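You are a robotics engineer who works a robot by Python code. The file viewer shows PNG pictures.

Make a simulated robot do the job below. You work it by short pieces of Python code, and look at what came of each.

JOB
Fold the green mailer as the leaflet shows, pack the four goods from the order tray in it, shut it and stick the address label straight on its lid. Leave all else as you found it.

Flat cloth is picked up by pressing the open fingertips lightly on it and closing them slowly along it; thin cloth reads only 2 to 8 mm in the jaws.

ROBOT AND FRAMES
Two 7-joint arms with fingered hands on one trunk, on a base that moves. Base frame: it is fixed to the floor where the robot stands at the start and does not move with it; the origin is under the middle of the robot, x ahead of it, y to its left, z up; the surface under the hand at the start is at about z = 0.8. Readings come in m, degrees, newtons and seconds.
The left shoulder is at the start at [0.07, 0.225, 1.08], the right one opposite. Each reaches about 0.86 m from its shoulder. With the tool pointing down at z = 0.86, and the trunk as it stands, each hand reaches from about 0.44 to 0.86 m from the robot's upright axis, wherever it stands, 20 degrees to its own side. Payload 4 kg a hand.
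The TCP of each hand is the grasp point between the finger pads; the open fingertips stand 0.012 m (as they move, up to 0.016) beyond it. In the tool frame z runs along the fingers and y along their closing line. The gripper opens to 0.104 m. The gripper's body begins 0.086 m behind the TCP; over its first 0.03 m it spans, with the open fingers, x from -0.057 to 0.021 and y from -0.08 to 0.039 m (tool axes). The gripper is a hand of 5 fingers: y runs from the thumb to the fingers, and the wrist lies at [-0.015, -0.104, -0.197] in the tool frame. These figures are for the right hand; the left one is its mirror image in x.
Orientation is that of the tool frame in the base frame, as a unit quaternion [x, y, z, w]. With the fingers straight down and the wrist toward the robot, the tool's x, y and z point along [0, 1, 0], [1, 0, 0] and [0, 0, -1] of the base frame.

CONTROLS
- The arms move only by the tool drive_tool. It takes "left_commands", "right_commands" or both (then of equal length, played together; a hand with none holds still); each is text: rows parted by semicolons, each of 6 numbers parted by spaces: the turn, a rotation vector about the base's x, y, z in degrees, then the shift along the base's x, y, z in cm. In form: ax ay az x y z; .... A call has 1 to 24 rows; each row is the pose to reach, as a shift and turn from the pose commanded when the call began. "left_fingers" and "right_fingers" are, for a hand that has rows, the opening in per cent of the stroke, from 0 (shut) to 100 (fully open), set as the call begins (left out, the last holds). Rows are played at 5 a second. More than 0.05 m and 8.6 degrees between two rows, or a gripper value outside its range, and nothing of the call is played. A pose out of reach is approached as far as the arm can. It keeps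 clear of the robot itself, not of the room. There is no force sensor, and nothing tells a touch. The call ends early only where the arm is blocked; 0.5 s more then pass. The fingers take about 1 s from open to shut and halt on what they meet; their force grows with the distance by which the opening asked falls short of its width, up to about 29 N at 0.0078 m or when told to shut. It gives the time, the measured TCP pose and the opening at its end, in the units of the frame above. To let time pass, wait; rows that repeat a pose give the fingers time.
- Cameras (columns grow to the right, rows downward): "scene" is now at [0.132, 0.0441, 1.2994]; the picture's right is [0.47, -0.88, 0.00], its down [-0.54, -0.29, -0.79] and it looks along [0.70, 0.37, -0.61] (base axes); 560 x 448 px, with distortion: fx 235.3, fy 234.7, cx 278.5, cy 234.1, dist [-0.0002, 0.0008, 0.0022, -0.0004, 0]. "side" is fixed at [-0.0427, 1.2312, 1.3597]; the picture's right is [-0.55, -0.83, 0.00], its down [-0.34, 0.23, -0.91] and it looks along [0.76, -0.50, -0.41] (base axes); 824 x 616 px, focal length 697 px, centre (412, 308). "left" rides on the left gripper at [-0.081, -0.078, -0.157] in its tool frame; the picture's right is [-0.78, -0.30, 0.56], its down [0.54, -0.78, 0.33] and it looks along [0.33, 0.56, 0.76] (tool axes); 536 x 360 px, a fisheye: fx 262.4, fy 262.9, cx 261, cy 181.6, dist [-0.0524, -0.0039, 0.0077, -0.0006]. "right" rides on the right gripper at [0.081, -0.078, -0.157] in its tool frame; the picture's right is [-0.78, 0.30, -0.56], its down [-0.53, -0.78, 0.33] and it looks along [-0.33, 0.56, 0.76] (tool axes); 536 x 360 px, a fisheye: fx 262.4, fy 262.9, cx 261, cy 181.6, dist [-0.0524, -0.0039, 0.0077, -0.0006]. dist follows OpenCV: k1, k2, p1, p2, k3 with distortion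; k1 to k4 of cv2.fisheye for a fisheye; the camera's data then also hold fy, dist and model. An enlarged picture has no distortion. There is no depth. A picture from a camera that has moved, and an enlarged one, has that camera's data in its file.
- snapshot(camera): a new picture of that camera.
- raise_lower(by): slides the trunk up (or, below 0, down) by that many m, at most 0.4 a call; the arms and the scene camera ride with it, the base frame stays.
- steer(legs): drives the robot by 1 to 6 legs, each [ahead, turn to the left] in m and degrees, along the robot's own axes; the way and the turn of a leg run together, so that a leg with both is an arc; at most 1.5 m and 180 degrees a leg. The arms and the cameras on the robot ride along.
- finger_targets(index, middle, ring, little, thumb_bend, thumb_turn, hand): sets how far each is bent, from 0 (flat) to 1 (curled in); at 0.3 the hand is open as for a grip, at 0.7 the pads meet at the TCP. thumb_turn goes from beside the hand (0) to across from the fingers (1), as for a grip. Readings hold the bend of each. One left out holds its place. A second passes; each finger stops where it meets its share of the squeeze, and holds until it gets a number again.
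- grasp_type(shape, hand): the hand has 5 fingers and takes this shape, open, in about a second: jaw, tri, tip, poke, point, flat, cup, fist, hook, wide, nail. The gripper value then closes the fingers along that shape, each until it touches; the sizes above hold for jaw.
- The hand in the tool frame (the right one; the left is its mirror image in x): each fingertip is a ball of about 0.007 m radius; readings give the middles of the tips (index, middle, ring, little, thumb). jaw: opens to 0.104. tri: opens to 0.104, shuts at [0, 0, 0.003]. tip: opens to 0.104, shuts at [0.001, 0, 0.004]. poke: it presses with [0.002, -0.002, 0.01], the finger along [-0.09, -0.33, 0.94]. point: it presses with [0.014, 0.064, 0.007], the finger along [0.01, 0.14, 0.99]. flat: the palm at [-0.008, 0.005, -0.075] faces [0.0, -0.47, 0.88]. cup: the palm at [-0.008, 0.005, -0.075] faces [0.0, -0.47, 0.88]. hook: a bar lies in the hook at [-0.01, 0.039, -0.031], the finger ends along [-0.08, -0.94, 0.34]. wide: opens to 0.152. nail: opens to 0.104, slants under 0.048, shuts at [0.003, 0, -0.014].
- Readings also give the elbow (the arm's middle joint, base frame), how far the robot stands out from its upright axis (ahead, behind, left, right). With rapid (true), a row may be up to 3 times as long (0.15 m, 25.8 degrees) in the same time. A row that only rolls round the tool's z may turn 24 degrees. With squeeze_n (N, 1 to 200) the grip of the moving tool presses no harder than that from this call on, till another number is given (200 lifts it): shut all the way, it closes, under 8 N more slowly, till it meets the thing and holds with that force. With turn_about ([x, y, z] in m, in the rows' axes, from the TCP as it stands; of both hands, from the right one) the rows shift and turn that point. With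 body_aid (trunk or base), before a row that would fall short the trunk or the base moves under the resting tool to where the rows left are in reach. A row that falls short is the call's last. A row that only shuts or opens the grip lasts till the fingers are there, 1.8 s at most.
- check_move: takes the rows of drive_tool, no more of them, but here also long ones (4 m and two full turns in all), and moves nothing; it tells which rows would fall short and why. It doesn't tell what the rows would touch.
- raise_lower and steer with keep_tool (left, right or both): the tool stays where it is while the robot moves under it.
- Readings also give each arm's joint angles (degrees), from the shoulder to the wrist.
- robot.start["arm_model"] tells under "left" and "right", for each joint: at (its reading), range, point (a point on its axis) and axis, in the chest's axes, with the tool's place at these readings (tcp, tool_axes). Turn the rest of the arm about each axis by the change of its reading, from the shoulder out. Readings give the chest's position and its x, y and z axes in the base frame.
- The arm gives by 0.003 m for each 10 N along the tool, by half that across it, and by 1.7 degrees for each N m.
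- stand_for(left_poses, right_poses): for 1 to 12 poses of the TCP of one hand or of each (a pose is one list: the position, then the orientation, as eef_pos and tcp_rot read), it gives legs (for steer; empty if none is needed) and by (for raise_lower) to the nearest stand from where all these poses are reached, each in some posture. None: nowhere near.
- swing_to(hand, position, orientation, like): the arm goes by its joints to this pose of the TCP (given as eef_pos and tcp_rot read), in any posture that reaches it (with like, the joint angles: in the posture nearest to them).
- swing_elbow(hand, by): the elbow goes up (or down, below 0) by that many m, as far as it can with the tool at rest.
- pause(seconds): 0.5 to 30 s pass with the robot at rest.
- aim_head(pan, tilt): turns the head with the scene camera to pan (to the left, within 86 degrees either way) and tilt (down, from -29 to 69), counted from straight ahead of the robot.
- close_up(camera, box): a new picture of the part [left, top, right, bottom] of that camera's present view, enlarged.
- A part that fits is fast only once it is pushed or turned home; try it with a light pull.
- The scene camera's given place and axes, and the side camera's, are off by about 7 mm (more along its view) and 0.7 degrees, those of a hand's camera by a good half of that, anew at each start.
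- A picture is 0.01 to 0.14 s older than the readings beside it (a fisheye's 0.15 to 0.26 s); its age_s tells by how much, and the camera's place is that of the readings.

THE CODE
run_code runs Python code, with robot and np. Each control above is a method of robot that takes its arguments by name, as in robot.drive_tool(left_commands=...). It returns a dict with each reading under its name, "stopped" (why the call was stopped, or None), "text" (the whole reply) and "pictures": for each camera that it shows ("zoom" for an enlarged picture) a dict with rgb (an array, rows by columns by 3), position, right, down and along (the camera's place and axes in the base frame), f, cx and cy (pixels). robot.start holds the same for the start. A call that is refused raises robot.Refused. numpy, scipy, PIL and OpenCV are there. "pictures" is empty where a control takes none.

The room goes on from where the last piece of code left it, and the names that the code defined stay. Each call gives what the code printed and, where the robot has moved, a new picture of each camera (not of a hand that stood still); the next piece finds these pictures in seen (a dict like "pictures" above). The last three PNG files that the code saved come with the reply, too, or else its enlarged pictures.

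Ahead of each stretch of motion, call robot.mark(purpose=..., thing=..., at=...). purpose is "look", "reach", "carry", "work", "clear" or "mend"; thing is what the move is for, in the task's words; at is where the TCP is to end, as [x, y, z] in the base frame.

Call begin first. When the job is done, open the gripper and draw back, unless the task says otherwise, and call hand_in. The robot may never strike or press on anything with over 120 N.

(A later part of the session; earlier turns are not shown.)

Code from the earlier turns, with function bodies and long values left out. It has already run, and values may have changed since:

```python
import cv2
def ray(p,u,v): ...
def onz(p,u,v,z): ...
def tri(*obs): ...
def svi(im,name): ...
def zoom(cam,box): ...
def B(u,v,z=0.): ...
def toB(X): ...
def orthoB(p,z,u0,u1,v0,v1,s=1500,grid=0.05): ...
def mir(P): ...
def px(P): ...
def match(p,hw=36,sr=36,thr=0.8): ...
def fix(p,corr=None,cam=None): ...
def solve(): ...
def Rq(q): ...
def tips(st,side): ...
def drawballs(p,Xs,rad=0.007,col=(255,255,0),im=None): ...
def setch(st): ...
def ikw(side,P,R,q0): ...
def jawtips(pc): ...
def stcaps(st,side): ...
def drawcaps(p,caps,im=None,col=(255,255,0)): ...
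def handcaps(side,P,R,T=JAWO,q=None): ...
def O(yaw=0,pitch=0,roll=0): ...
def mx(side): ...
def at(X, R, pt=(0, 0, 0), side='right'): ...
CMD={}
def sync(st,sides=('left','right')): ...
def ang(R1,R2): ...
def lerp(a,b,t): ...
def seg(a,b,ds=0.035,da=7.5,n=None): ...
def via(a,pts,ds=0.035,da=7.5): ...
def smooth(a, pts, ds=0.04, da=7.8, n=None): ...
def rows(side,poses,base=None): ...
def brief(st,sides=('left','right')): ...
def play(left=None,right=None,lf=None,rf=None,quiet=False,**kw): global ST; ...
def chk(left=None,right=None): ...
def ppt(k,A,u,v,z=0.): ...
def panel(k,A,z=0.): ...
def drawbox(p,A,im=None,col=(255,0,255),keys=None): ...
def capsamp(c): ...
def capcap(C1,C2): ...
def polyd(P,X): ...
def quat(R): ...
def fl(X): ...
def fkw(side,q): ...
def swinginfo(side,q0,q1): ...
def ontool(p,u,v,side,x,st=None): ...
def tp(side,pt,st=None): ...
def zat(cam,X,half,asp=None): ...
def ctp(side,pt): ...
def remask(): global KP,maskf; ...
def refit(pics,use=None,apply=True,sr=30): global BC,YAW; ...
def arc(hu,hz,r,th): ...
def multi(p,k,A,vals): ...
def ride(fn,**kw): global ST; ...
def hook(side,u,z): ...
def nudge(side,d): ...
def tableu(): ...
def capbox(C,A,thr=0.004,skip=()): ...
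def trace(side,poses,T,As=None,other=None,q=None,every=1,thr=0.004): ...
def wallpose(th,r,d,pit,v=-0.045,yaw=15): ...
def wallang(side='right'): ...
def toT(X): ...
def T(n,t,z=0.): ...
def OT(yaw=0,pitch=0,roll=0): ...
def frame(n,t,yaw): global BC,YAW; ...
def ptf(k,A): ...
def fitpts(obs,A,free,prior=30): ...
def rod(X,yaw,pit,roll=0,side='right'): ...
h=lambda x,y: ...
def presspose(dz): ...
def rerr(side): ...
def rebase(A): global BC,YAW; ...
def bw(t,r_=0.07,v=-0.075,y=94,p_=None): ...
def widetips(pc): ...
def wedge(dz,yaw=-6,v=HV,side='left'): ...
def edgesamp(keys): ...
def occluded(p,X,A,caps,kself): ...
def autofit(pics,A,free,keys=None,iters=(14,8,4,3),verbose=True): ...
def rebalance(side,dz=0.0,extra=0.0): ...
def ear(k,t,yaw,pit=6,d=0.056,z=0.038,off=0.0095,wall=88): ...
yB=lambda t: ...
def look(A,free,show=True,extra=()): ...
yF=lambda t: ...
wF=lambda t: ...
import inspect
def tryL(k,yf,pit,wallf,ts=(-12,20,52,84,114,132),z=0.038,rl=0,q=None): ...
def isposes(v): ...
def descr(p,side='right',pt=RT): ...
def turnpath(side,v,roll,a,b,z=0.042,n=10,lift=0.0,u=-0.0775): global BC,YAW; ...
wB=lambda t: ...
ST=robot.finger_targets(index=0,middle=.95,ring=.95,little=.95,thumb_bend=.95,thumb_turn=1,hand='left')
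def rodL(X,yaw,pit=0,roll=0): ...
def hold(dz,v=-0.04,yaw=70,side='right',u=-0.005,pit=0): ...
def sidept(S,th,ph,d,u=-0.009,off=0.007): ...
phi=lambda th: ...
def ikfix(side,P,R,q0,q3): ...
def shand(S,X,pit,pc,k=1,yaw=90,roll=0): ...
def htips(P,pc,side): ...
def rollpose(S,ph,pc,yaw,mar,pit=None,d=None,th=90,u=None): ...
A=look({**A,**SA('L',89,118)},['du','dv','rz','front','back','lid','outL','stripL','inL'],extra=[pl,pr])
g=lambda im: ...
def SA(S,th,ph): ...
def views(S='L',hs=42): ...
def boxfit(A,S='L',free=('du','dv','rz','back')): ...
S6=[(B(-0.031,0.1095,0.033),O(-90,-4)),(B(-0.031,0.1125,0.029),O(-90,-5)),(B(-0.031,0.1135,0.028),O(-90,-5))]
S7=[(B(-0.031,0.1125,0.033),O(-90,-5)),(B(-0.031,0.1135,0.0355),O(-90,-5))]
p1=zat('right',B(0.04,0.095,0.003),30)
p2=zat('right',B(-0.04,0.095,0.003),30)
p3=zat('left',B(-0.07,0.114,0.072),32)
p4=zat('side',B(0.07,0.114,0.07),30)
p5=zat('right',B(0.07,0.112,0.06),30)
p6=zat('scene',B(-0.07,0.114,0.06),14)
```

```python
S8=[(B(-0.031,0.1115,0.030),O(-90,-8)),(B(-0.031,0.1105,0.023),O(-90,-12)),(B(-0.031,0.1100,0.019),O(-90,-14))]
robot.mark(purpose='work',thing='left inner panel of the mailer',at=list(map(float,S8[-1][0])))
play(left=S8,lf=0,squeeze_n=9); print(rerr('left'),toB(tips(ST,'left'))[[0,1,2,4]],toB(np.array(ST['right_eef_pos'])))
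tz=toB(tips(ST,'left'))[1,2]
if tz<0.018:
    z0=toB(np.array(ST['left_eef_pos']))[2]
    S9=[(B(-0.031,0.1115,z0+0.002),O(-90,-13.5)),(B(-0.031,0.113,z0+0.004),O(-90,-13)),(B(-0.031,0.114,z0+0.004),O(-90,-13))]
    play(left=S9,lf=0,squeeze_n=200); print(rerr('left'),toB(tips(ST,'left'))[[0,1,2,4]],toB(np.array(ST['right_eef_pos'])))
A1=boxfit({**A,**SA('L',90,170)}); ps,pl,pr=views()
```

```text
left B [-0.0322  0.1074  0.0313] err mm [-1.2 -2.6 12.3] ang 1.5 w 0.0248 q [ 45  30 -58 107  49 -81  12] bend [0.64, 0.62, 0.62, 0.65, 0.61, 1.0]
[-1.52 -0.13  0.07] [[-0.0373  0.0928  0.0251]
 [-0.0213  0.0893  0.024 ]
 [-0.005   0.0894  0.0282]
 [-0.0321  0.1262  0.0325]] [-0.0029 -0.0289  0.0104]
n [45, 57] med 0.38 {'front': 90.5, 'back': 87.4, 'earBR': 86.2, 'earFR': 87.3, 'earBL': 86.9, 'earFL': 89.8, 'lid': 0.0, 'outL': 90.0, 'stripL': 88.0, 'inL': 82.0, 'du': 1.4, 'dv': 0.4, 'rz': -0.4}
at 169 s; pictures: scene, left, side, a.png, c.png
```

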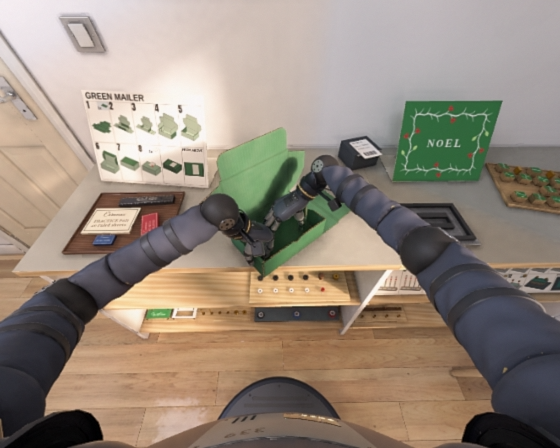

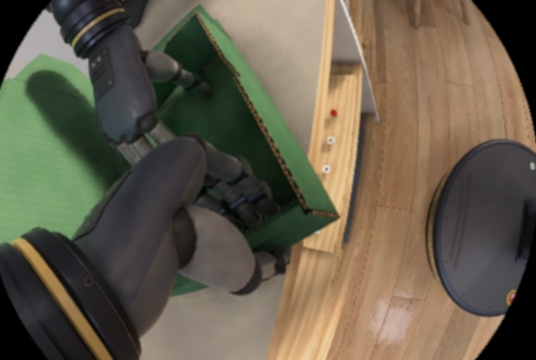

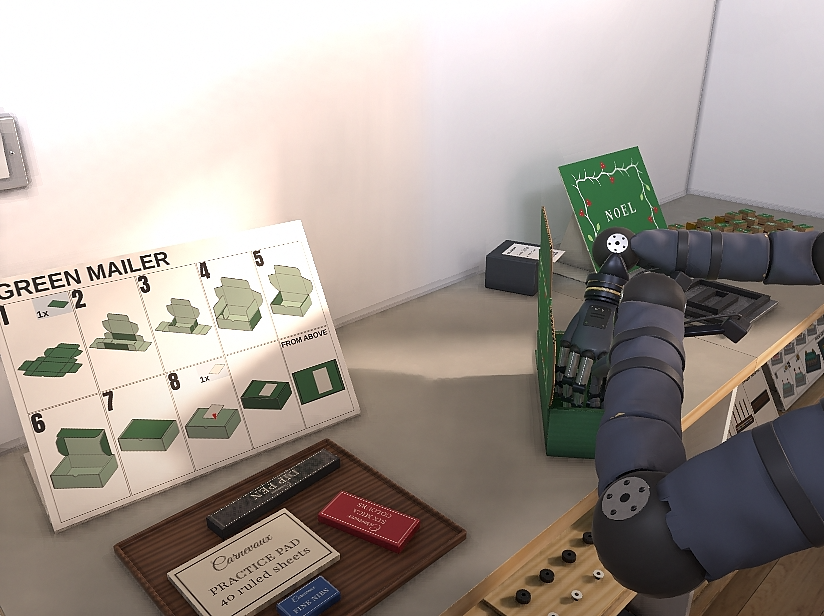

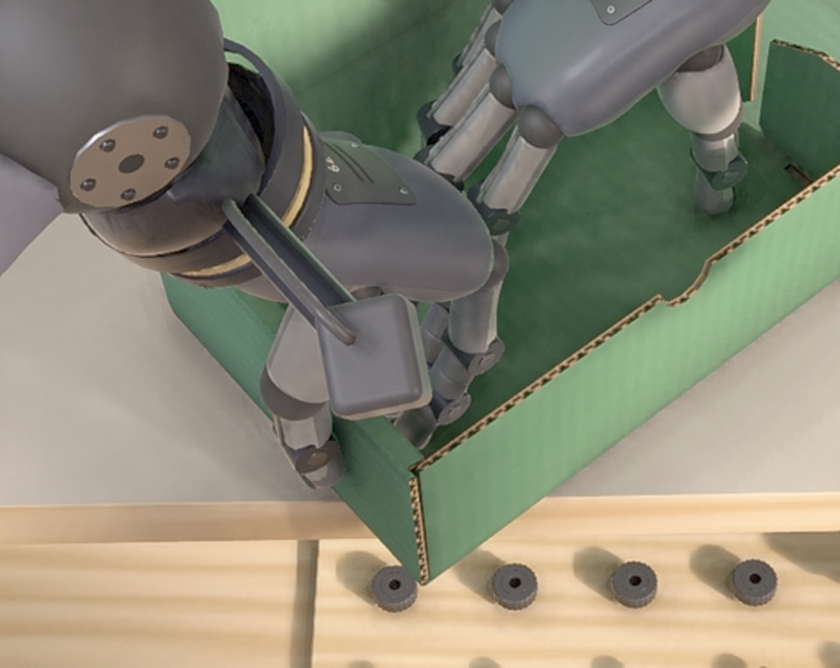

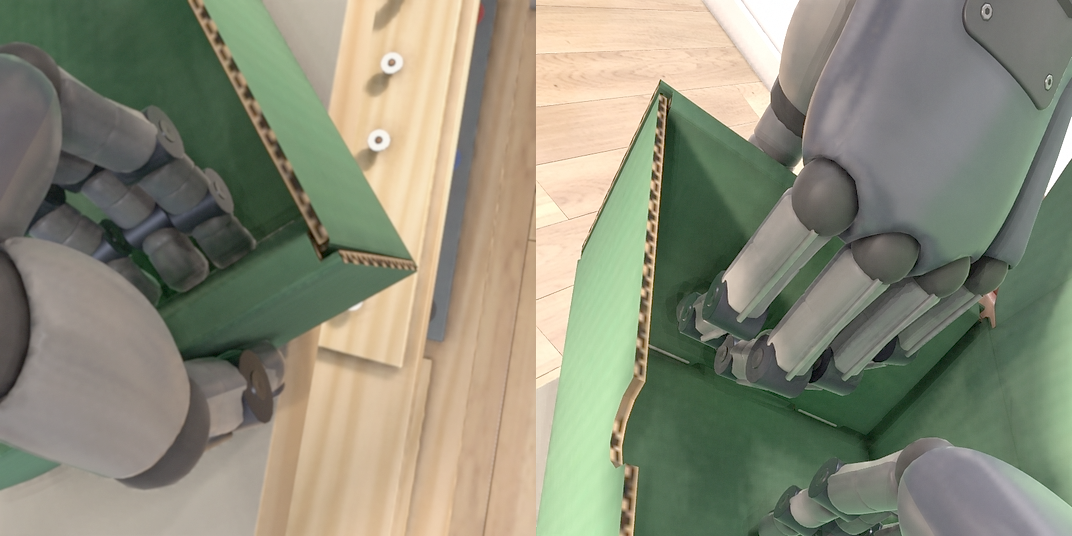

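```python
S8=[(B(-0.031,0.107,0.033),O(-90,-9)),(B(-0.031,0.1055,0.031),O(-90,-3)),(B(-0.031,0.1055,0.023),O(-90,-2)),(B(-0.031,0.1055,0.0175),O(-90,-3))]
robot.mark(purpose='mend',thing='left inner panel of the mailer',at=list(map(float,S8[-1][0])))
play(left=S8,lf=22,squeeze_n=200); print(rerr('left'),toB(tips(ST,'left'))[[0,1,2,4]],toB(np.array(ST['right_eef_pos'])))
A1=boxfit({**A,**SA('L',90,170)}); ps,pl,pr=views()
```

```text
left B [-0.0313  0.1061  0.0184] err mm [-0.3  0.6  0.9] ang 0.2 w 0.0329 q [ 38  35 -56 111  46 -69  11] bend [0.6, 0.59, 0.59, 0.62, 0.58, 1.0]
[-0.13  0.18 -0.04] [[-0.0372  0.0855  0.0142]
 [-0.0208  0.0842  0.0144]
 [-0.0041  0.085   0.0168]
 [-0.031   0.1295  0.0166]] [-0.0038 -0.0284  0.0132]
n [51, 58] med 0.65 {'front': 90.5, 'back': 87.2, 'earBR': 86.2, 'earFR': 87.3, 'earBL': 86.9, 'earFL': 89.8, 'lid': 0.0, 'outL': 90.0, 'stripL': 88.0, 'inL': 82.0, 'du': 0.9, 'dv': 0.1, 'rz': -0.3}
at 170 s; pictures: scene, left, side, a.png, c.png
```

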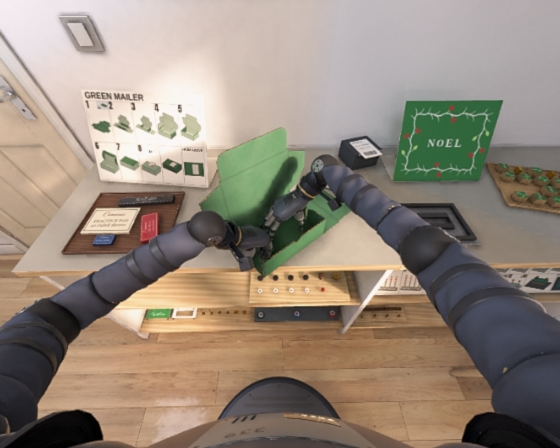

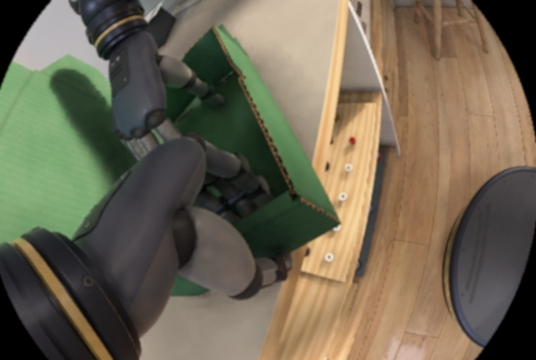

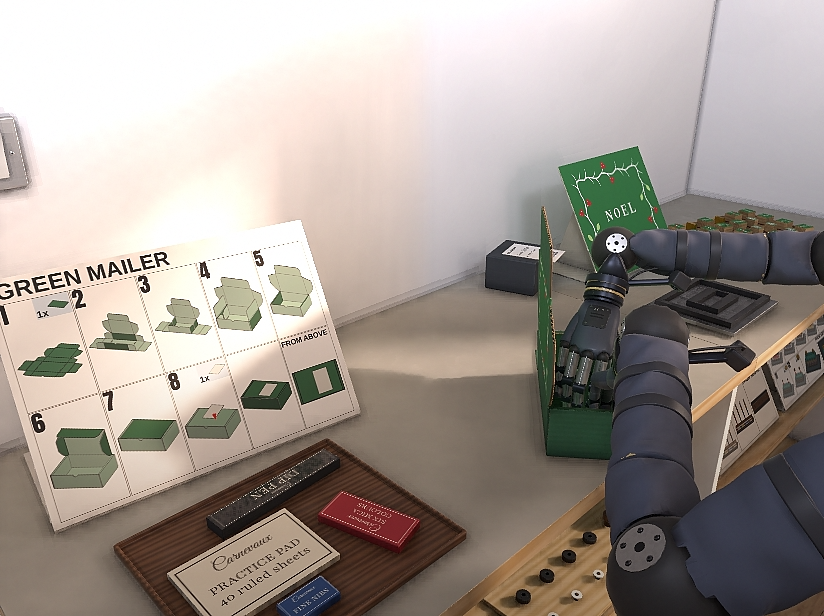

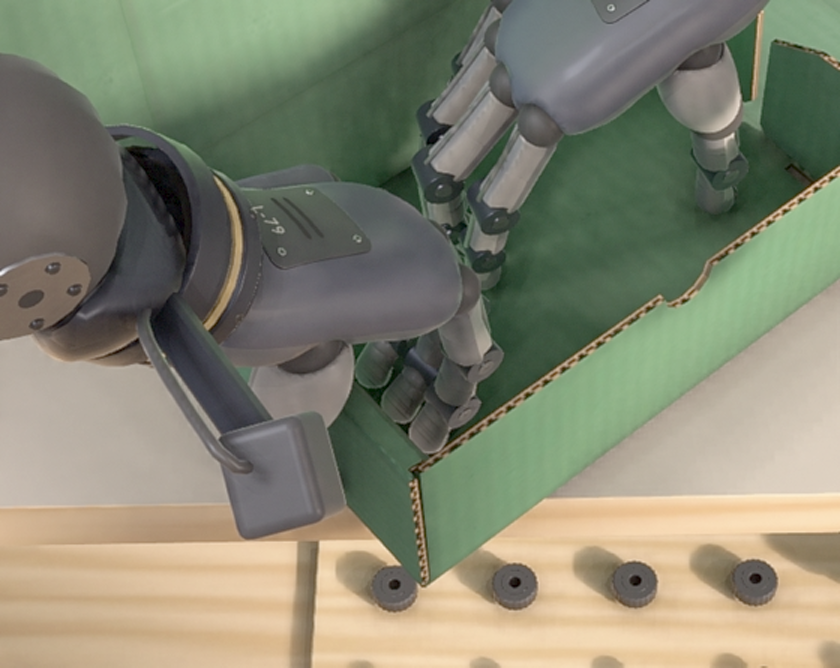

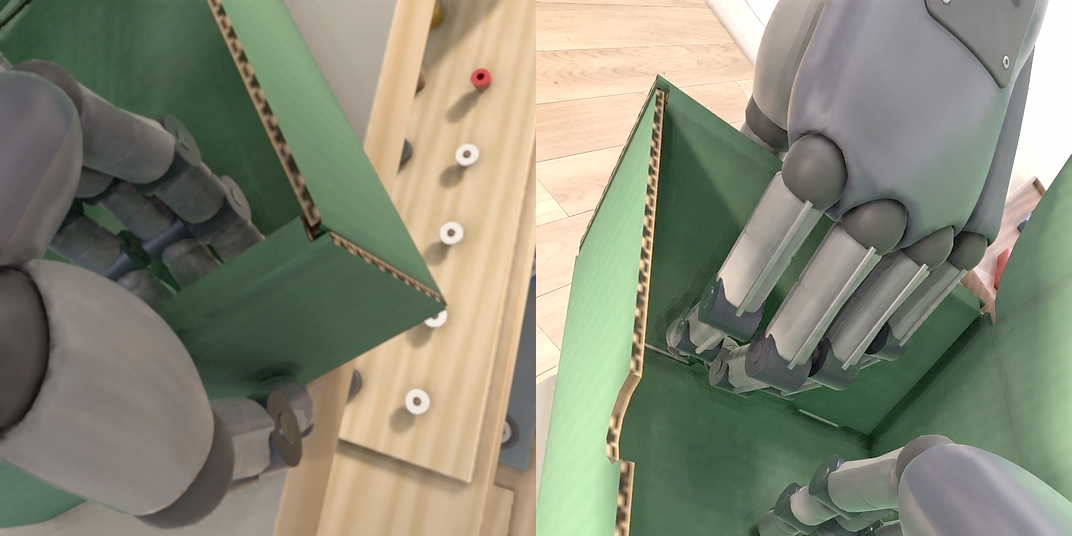

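```python
S9=[(B(-0.031,0.1085,0.018),O(-90,-2)),(B(-0.031,0.1115,0.0195),O(-90,1)),(B(-0.031,0.1135,0.0205),O(-90,2))]
robot.mark(purpose='work',thing='left inner panel of the mailer',at=list(map(float,S9[-1][0])))
play(left=S9,lf=0,squeeze_n=200); print(rerr('left'),toB(tips(ST,'left'))[[0,1,2,4]],toB(np.array(ST['right_eef_pos'])))
A1=boxfit({**A,**SA('L',90,175)}); ps,pl,pr=views()
```

```text
left B [-0.0322  0.1128  0.0203] err mm [-1.2 -0.7 -0.2] ang 0.7 w 0.027 q [ 35  38 -54 114  45 -63  10] bend [0.56, 0.56, 0.58, 0.63, 0.64, 1.0]
[-0.26  0.29 -0.57] [[-0.0385  0.0877  0.0168]
 [-0.0218  0.0868  0.017 ]
 [-0.0046  0.0896  0.0205]
 [-0.0323  0.1273  0.0174]] [-0.0038 -0.0286  0.0133]
n [52, 58] med 0.64 {'front': 90.5, 'back': 87.3, 'earBR': 86.2, 'earFR': 87.3, 'earBL': 86.9, 'earFL': 89.8, 'lid': 0.0, 'outL': 90.0, 'stripL': 88.0, 'inL': 87.0, 'du': 1.3, 'dv': 0.2, 'rz': -0.3}
at 171 s; pictures: scene, left, side, a.png, c.png
```

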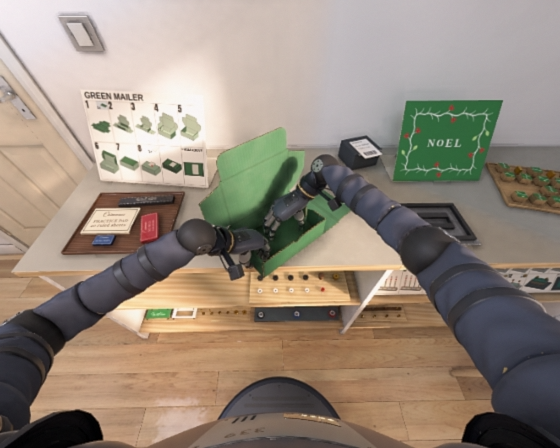

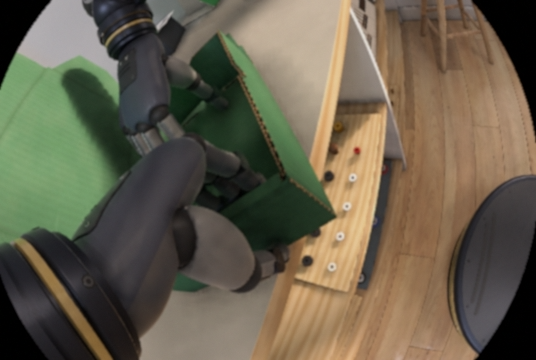

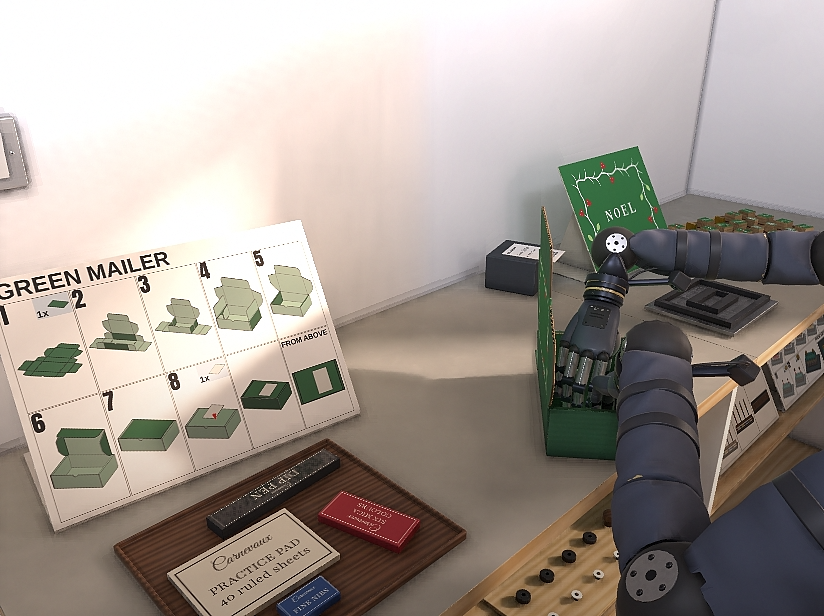

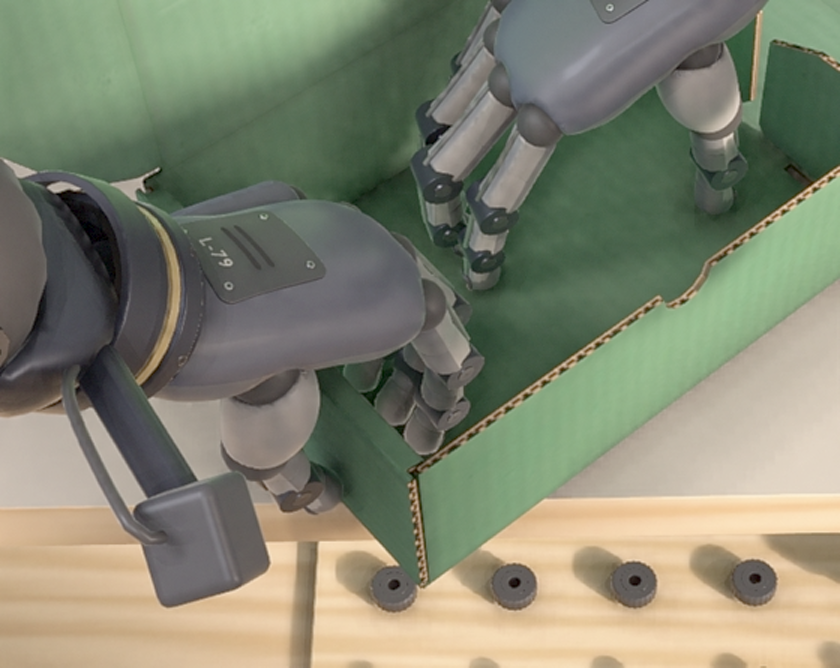

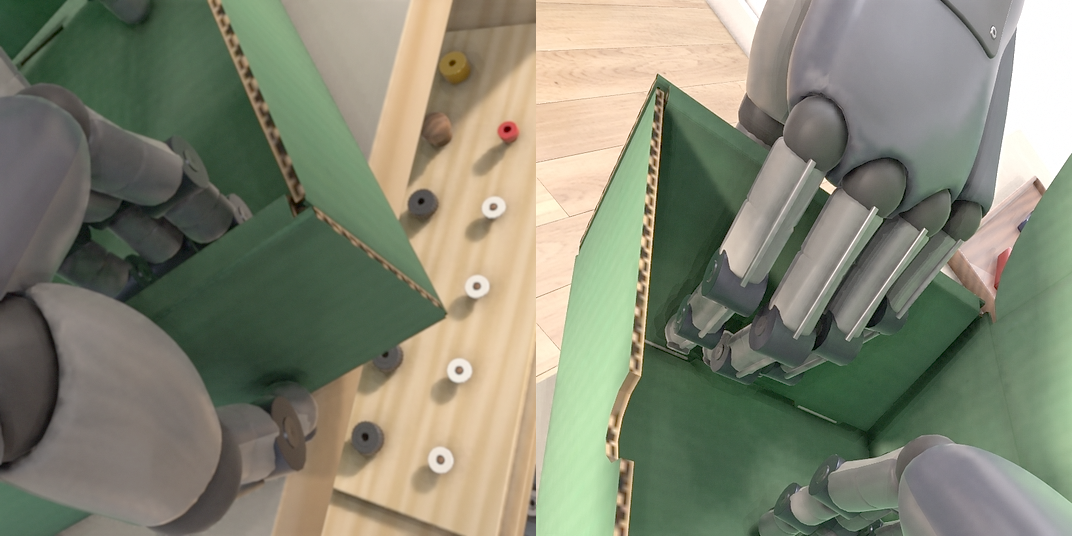

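```python
def row(ps,H=536): return np.hstack([cv2.resize(g(p['rgb']),(int(p['rgb'].shape[1]*H/p['rgb'].shape[0]),H),interpolation=cv2.INTER_CUBIC) for p in ps])
p1=zat('right',B(0.05,0.095,0.003),30); p2=zat('right',B(-0.065,0.114,0.07),30); p3=zat('left',B(-0.07,0.114,0.072),30); p4=zat('side',B(0.07,0.114,0.07),40); p5=zat('right',B(0.07,0.112,0.06),30); p6=zat('scene',B(-0.07,0.114,0.06),22)
svi(row([p2,p1]),'a.png'); svi(row([p3,p5]),'b.png'); svi(row([p4,p6]),'c.png')
print(ST['left_fingertips'],ST['left_bend']); print(robot.snapshot(camera='left').keys())
```

```text
[[-0.0061, 0.025, 0.0045], [0.0106, 0.0257, 0.0043], [0.0278, 0.0229, 0.0006], [0.0429, 0.0186, -0.0121], [-0.0003, -0.0146, 0.0023]] [0.56, 0.56, 0.58, 0.63, 0.64, 1.0]
dict_keys(['stopped', 'text', 'taken', 'pictures'])
at 171 s; pictures: a.png, b.png, c.png
```

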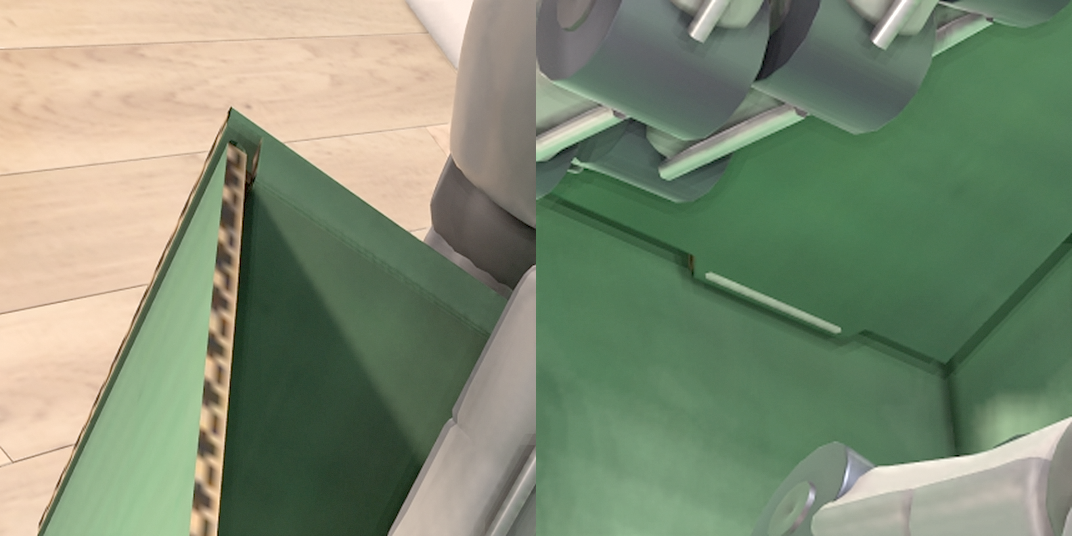

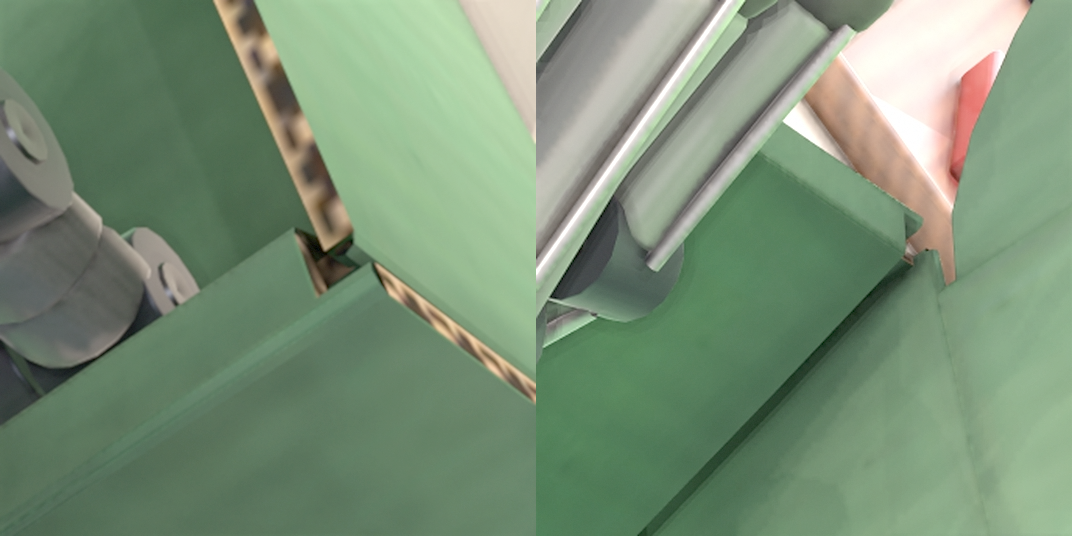

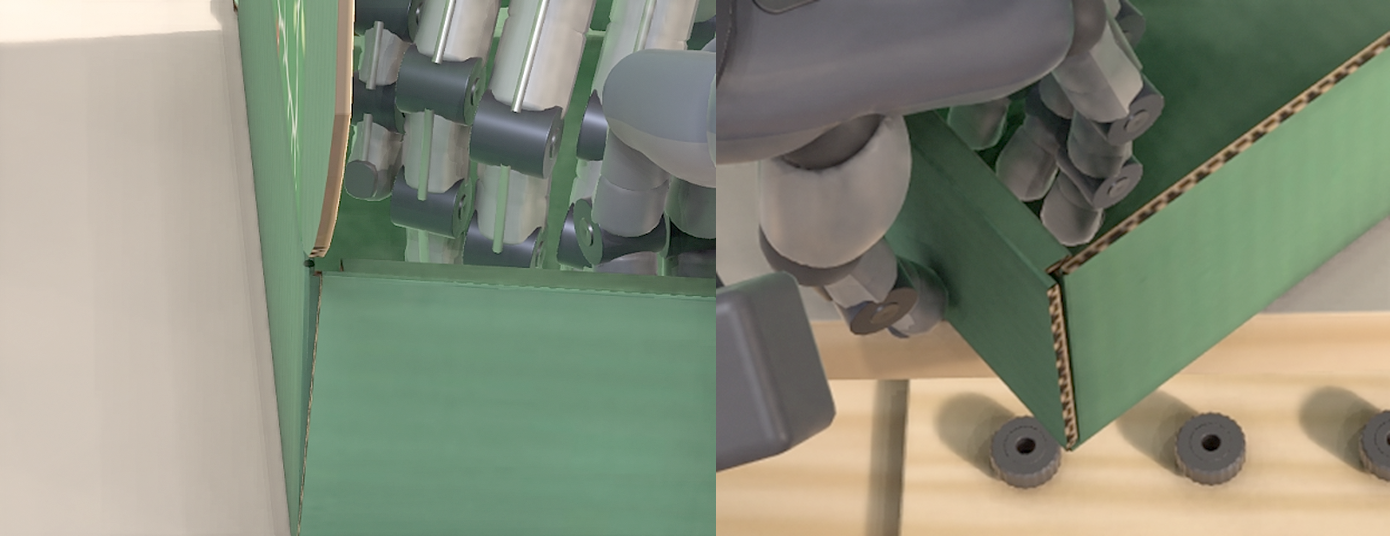

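```python
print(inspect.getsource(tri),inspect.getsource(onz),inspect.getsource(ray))
def T2(*o):
    r=tri(*o) if False else None
def tri2(o):
    M=np.zeros((3,3)); b=np.zeros(3); L=[]
    for p,x,y in o:
        d=np.ravel(ray(p,[x,y])); d=d/np.linalg.norm(d); Pm=np.eye(3)-np.outer(d,d); M+=Pm; b+=Pm@p['position']; L.append((Pm,p['position']))
    X=np.linalg.solve(M,b); return (toB(X)*1000).round(1),[round(float(np.linalg.norm(Pm@(X-c))*1000),1) for Pm,c in L]
def onu(p,x,y,ax,val):
    d=np.ravel(ray(p,[x,y])); o=toB(p['position']); e=toB(p['position']+d)-o; return ((o+e*(val-o[ax])/e[ax])*1000).round(1)
print(p2['rgb'].shape,p3['rgb'].shape)
print('strip outer',tri2([(p3,318,297),(p2,260,142)])); print('strip inner',tri2([(p3,295,229),(p2,254,180)])); print('wall top',tri2([(p3,373,262),(p2,231,108)]))
print('front wall top corner',tri2([(p3,327,250),(p2,243,150)]))
for nm,x,y in(('tab a',694,277),('tab b',845,343),('edge a',692,256),('edge b',862,331),('corner',945,366),('junction',950,400)):
    print(nm,[onu(p1,x-536,y,2,z) for z in(0,0.002,0.004)])
```

```text
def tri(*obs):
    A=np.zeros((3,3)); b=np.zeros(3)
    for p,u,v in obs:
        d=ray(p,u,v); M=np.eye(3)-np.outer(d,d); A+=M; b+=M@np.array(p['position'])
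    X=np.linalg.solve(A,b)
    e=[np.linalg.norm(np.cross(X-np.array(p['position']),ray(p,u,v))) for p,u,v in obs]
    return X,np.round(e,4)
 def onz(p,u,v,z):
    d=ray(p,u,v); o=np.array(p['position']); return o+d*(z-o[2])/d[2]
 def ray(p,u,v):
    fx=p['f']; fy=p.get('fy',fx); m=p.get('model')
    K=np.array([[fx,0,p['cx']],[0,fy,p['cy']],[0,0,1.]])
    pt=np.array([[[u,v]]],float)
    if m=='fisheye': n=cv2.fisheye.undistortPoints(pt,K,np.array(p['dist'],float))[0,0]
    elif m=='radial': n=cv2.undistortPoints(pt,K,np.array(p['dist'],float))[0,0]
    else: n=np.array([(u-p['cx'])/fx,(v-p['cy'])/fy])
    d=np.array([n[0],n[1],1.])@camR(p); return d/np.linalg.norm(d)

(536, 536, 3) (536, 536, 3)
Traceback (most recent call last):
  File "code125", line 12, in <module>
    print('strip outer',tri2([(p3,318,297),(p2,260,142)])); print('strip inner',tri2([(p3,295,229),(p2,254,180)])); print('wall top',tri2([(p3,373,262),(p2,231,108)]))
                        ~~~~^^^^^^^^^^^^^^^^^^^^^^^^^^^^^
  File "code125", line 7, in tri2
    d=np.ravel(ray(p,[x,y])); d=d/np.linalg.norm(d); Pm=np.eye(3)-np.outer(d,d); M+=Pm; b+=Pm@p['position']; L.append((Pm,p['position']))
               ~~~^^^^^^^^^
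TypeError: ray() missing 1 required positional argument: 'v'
at 171 s; pictures: none, as the robot has not moved
```

```python
def tri2(o):
    X,e=tri(*o); return (toB(X)*1000).round(1),e*1000
def onu(p,x,y,ax,val):
    d=ray(p,x,y); o=toB(p['position']); e=toB(p['position']+d)-o; return ((o+e*(val-o[ax])/e[ax])*1000).round(1)
print('strip outer',tri2([(p3,318,297),(p2,260,142)])); print('strip inner',tri2([(p3,295,229),(p2,254,180)])); print('wall top',tri2([(p3,373,262),(p2,231,108)]))
print('front wall top corner',tri2([(p3,327,250),(p2,243,150)]))
for nm,x,y in(('tab a',694,277),('tab b',845,343),('edge a',692,256),('edge b',862,331),('corner',945,366),('junction',950,400)):
    print(nm,[onu(p1,x-536,y,2,z) for z in(0,0.002,0.004)])
```

```text
strip outer (array([-72.3, 119.7,  74.7]), array([1.3, 1.3]))
strip inner (array([-72.4, 113.4,  73.9]), array([1.3, 1.3]))
wall top (array([-76.8, 120.5,  75.7]), array([1.4, 1.4]))
front wall top corner (array([-74.1, 116.7,  74.4]), array([1.2, 1.2]))
tab a [array([33.7, 92.1,  0. ]), array([32. , 90.2,  2. ]), array([30.3, 88.3,  4. ])]
tab b [array([61.1, 91.6,  0. ]), array([59.1, 89.7,  2. ]), array([57.1, 87.8,  4. ])]
edge a [array([33.5, 95.5,  0. ]), array([31.8, 93.6,  2. ]), array([30.2, 91.7,  4. ])]
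edge b [array([64.7, 95. ,  0. ]), array([62.6, 93.1,  2. ]), array([60.6, 91.2,  4. ])]
corner [array([81.3, 95.1,  0. ]), array([79.1, 93.1,  2. ]), array([76.9, 91.2,  4. ])]
junction [array([81.6, 89.2,  0. ]), array([79.3, 87.3,  2. ]), array([77.1, 85.5,  4. ])]
at 171 s; pictures: none, as the robot has not moved
```

```python
def tabpx():
    p=robot.snapshot(camera='right')['pictures']['right']; return p['rgb'].copy()
ref=tabpx()
c0=(B(-0.031,0.108,0.0165),O(-90,-5))
robot.mark(purpose='mend',thing='left inner panel of the mailer',at=list(map(float,c0[0])))
play(left=[c0],lf=22); print(toB(tips(ST,'left'))[[0,1,2,4]])
play(left=[c0]*4,lf=0,squeeze_n=200); print(rerr('left'),toB(tips(ST,'left'))[[0,1,2,4]],ST['left_fingertips']); print(ST['text'][:300])
new=tabpx(); svi(np.hstack([cv2.resize(g(i[70:170,200:360]),None,fx=4,fy=4,interpolation=cv2.INTER_CUBIC) for i in(ref,new)]),'a.png')
```

```text
left B [-0.0321  0.1088  0.0162] err mm [-1.1  0.8 -0.3] ang 0.5 w 0.0333 q [ 39  34 -56 111  46 -71  11] bend [0.54, 0.54, 0.56, 0.61, 0.61, 1.0]
[[-0.0381  0.081   0.0091]
 [-0.0216  0.0808  0.0102]
 [-0.0041  0.083   0.0136]
 [-0.0324  0.1284  0.0147]]
left B [-0.0307  0.1105  0.0142] err mm [ 0.3  2.5 -2.3] ang 0.3 w 0.0218 q [ 39  34 -56 111  46 -71  11] bend [0.64, 0.63, 0.63, 0.61, 0.78, 1.0]
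[ 0.02  0.2  -0.25] [[-0.0372  0.0936  0.0104]
 [-0.0206  0.0931  0.0098]
 [-0.0039  0.0929  0.0138]
 [-0.0327  0.1123  0.016 ]] [[-0.0065, 0.0172, 0.0023], [0.0101, 0.0177, 0.0028], [0.0268, 0.0174, -0.0012], [0.042, 0.0209, -0.0134], [-0.0021, -0.0019, -0.0016]]
clock: 173.1
left_eef_pos: [0.4391, 0.5565, 0.8172]
left_tcp_rot: [0.906, 0.42, -0.02, -0.039]
left_width: 0.0218
left_shape: wide
left_bend: [0.64, 0.63, 0.63, 0.61, 0.78, 1.0]
left_fingertips: [[-0.0065, 0.0172, 0.0023], [0.0101, 0.0177, 0.0028], [0.0268, 0.0174, -0.0012], [0.042, 0.0209, -0.0134]
at 173 s; pictures: scene, left, side, a.png
```

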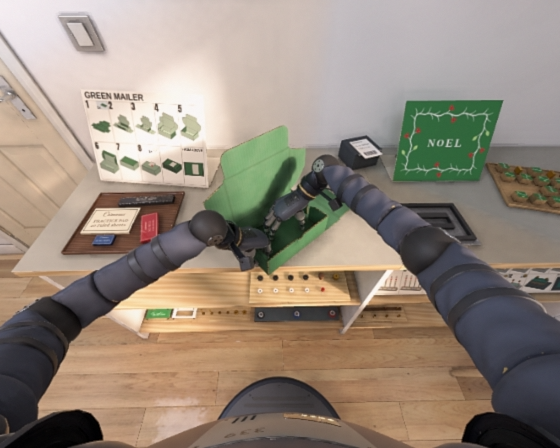

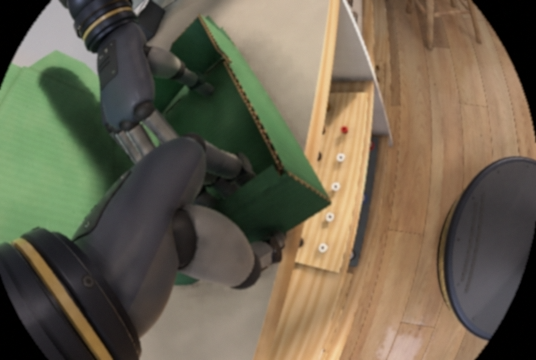

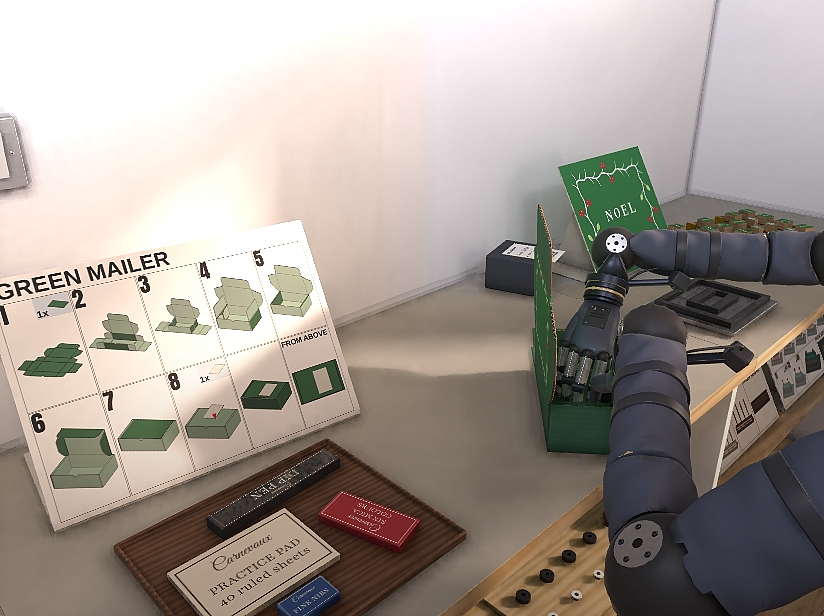

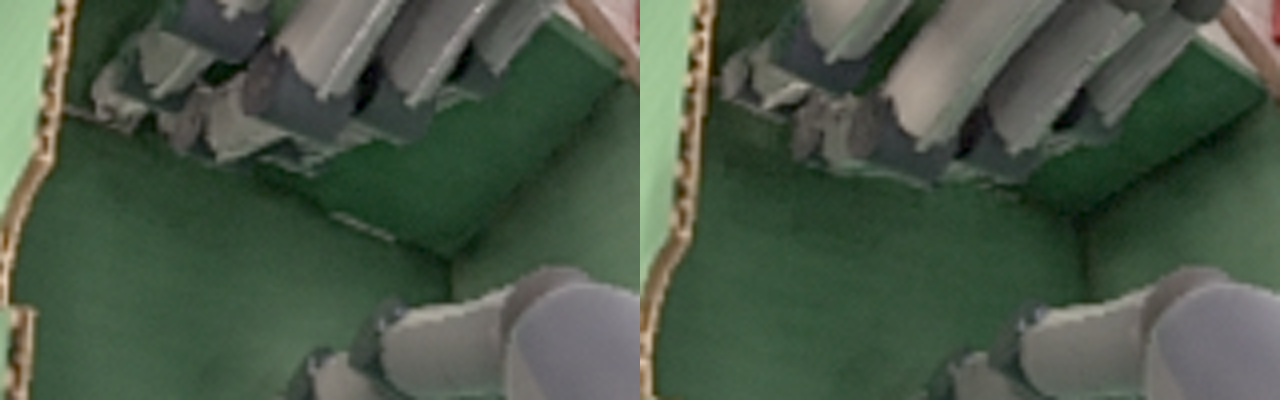

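```python
A1=boxfit({**A,**SA('L',90,180),'dv':-12,'rz':2})
p1=zat('right',B(0.04,0.1,0.003),35); p2=zat('right',B(-0.04,0.1,0.02),45); p3=zat('left',B(-0.07,0.10,0.06),50); p6=zat('scene',B(-0.05,0.09,0.04),30)
svi(row([p2,p1]),'a.png'); svi(row([p3,p6]),'b.png')
```

```text
n [49, 58] med 0.63 {'front': 90.5, 'back': 87.0, 'earBR': 86.2, 'earFR': 87.3, 'earBL': 86.9, 'earFL': 89.8, 'lid': 0.0, 'outL': 90.0, 'stripL': 88.0, 'inL': 92.0, 'du': 2.4, 'dv': -11.5, 'rz': 1.2}
at 173 s; pictures: a.png, b.png
```

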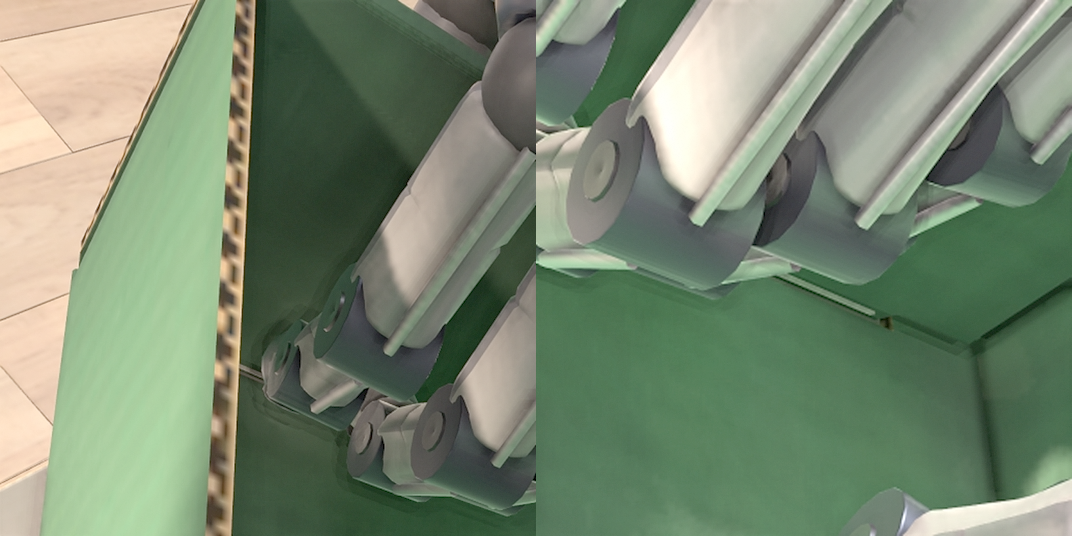

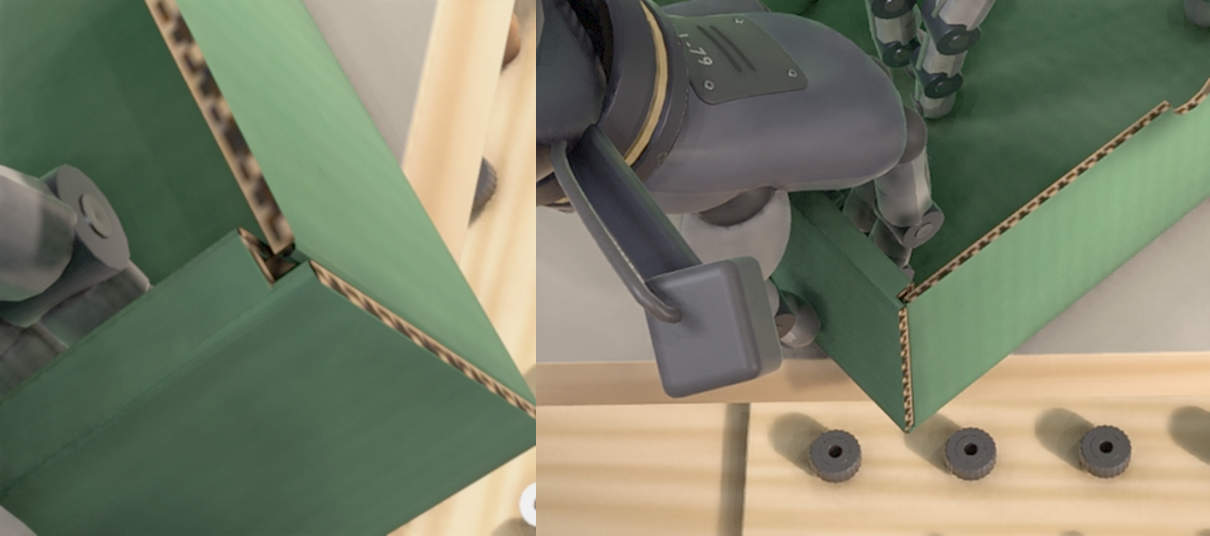

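```python
rebase(A1); A.update(SA('L',90,180)); A.update(stripL=90,inL=90,earBL=90,earFL=90)
Pm=np.array(ST['left_eef_pos']); c1=(Pm+[0,0,-0.0025],CMD['left'][1])
robot.mark(purpose='work',thing='left inner panel of the mailer',at=list(map(float,c1[0])))
play(left=[c1],quiet=False)
c2=(B(-0.031,0.118,0.018),O(-90,-3)); c3=(B(-0.031,0.120,0.115),O(-88,0))
robot.mark(purpose='clear',thing='left side wall of the mailer',at=list(map(float,c3[0])))
play(left=[lerp(c1,c2,0.5),c2]+seg(c2,c3,n=3),lf=36)
p1=zat('right',B(0.04,0.11,0.003),30); p2=zat('right',B(-0.03,0.11,0.01),40)
A1=boxfit(A); svi(row([p2,p1]),'c.png')
```

```text
centre n,t [ 0.1082 -0.0151] yaw 41.1
left B [-0.0314  0.1217  0.0145] err mm [-0.9 -1.   2.8] ang 0.6 w 0.0168 q [ 39  34 -56 111  46 -70  10] bend [0.64, 0.64, 0.64, 0.63, 0.75, 1.0]
left B [-0.0304  0.1205  0.114 ] err mm [ 0.6  0.5 -1. ] ang 0.2 w 0.0536 q [ 46  36 -50 120  51 -79  19] bend [0.49, 0.49, 0.49, 0.49, 0.5, 1.0]
n [42, 61] med 0.62 {'front': 90.5, 'back': 87.0, 'earBR': 86.2, 'earFR': 87.3, 'earBL': 90.0, 'earFL': 90.0, 'lid': 0.0, 'outL': 90.0, 'stripL': 90.0, 'inL': 90.0, 'du': -0.0, 'dv': 0.3, 'rz': -0.0}
at 175 s; pictures: scene, left, side, c.png
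```

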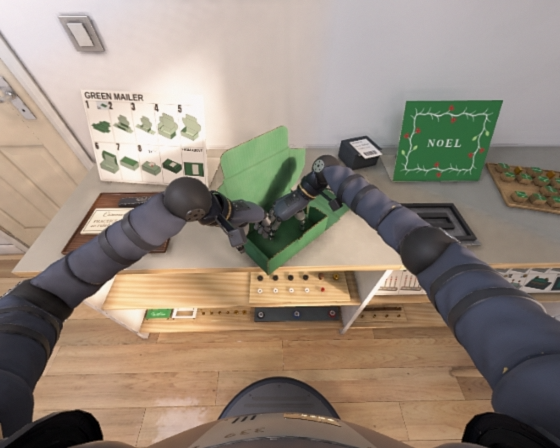

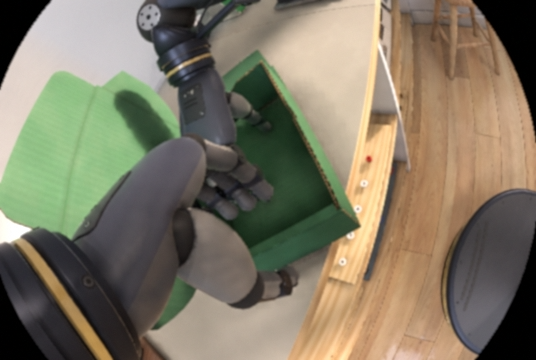

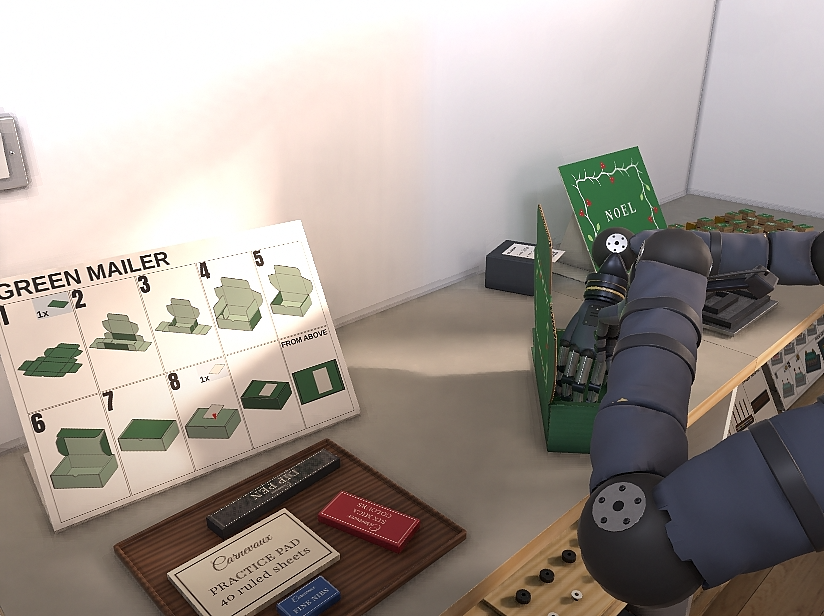

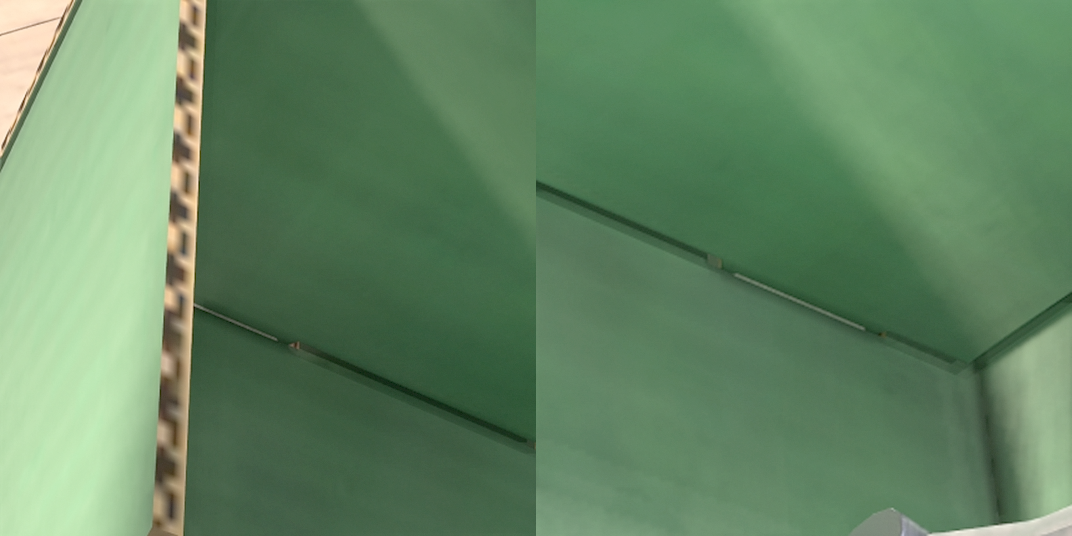

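```python
a=zoom('side',[190,240,320,340]); b=zoom('side',[30,405,190,515])
svi(a['rgb'],'a.png'); svi(b['rgb'],'b.png')
c=zat('right',B(0.04,0.11,0.003),16); svi(g(c['rgb']),'c.png')
```

```text
at 175 s; pictures: a.png, b.png, c.png
```

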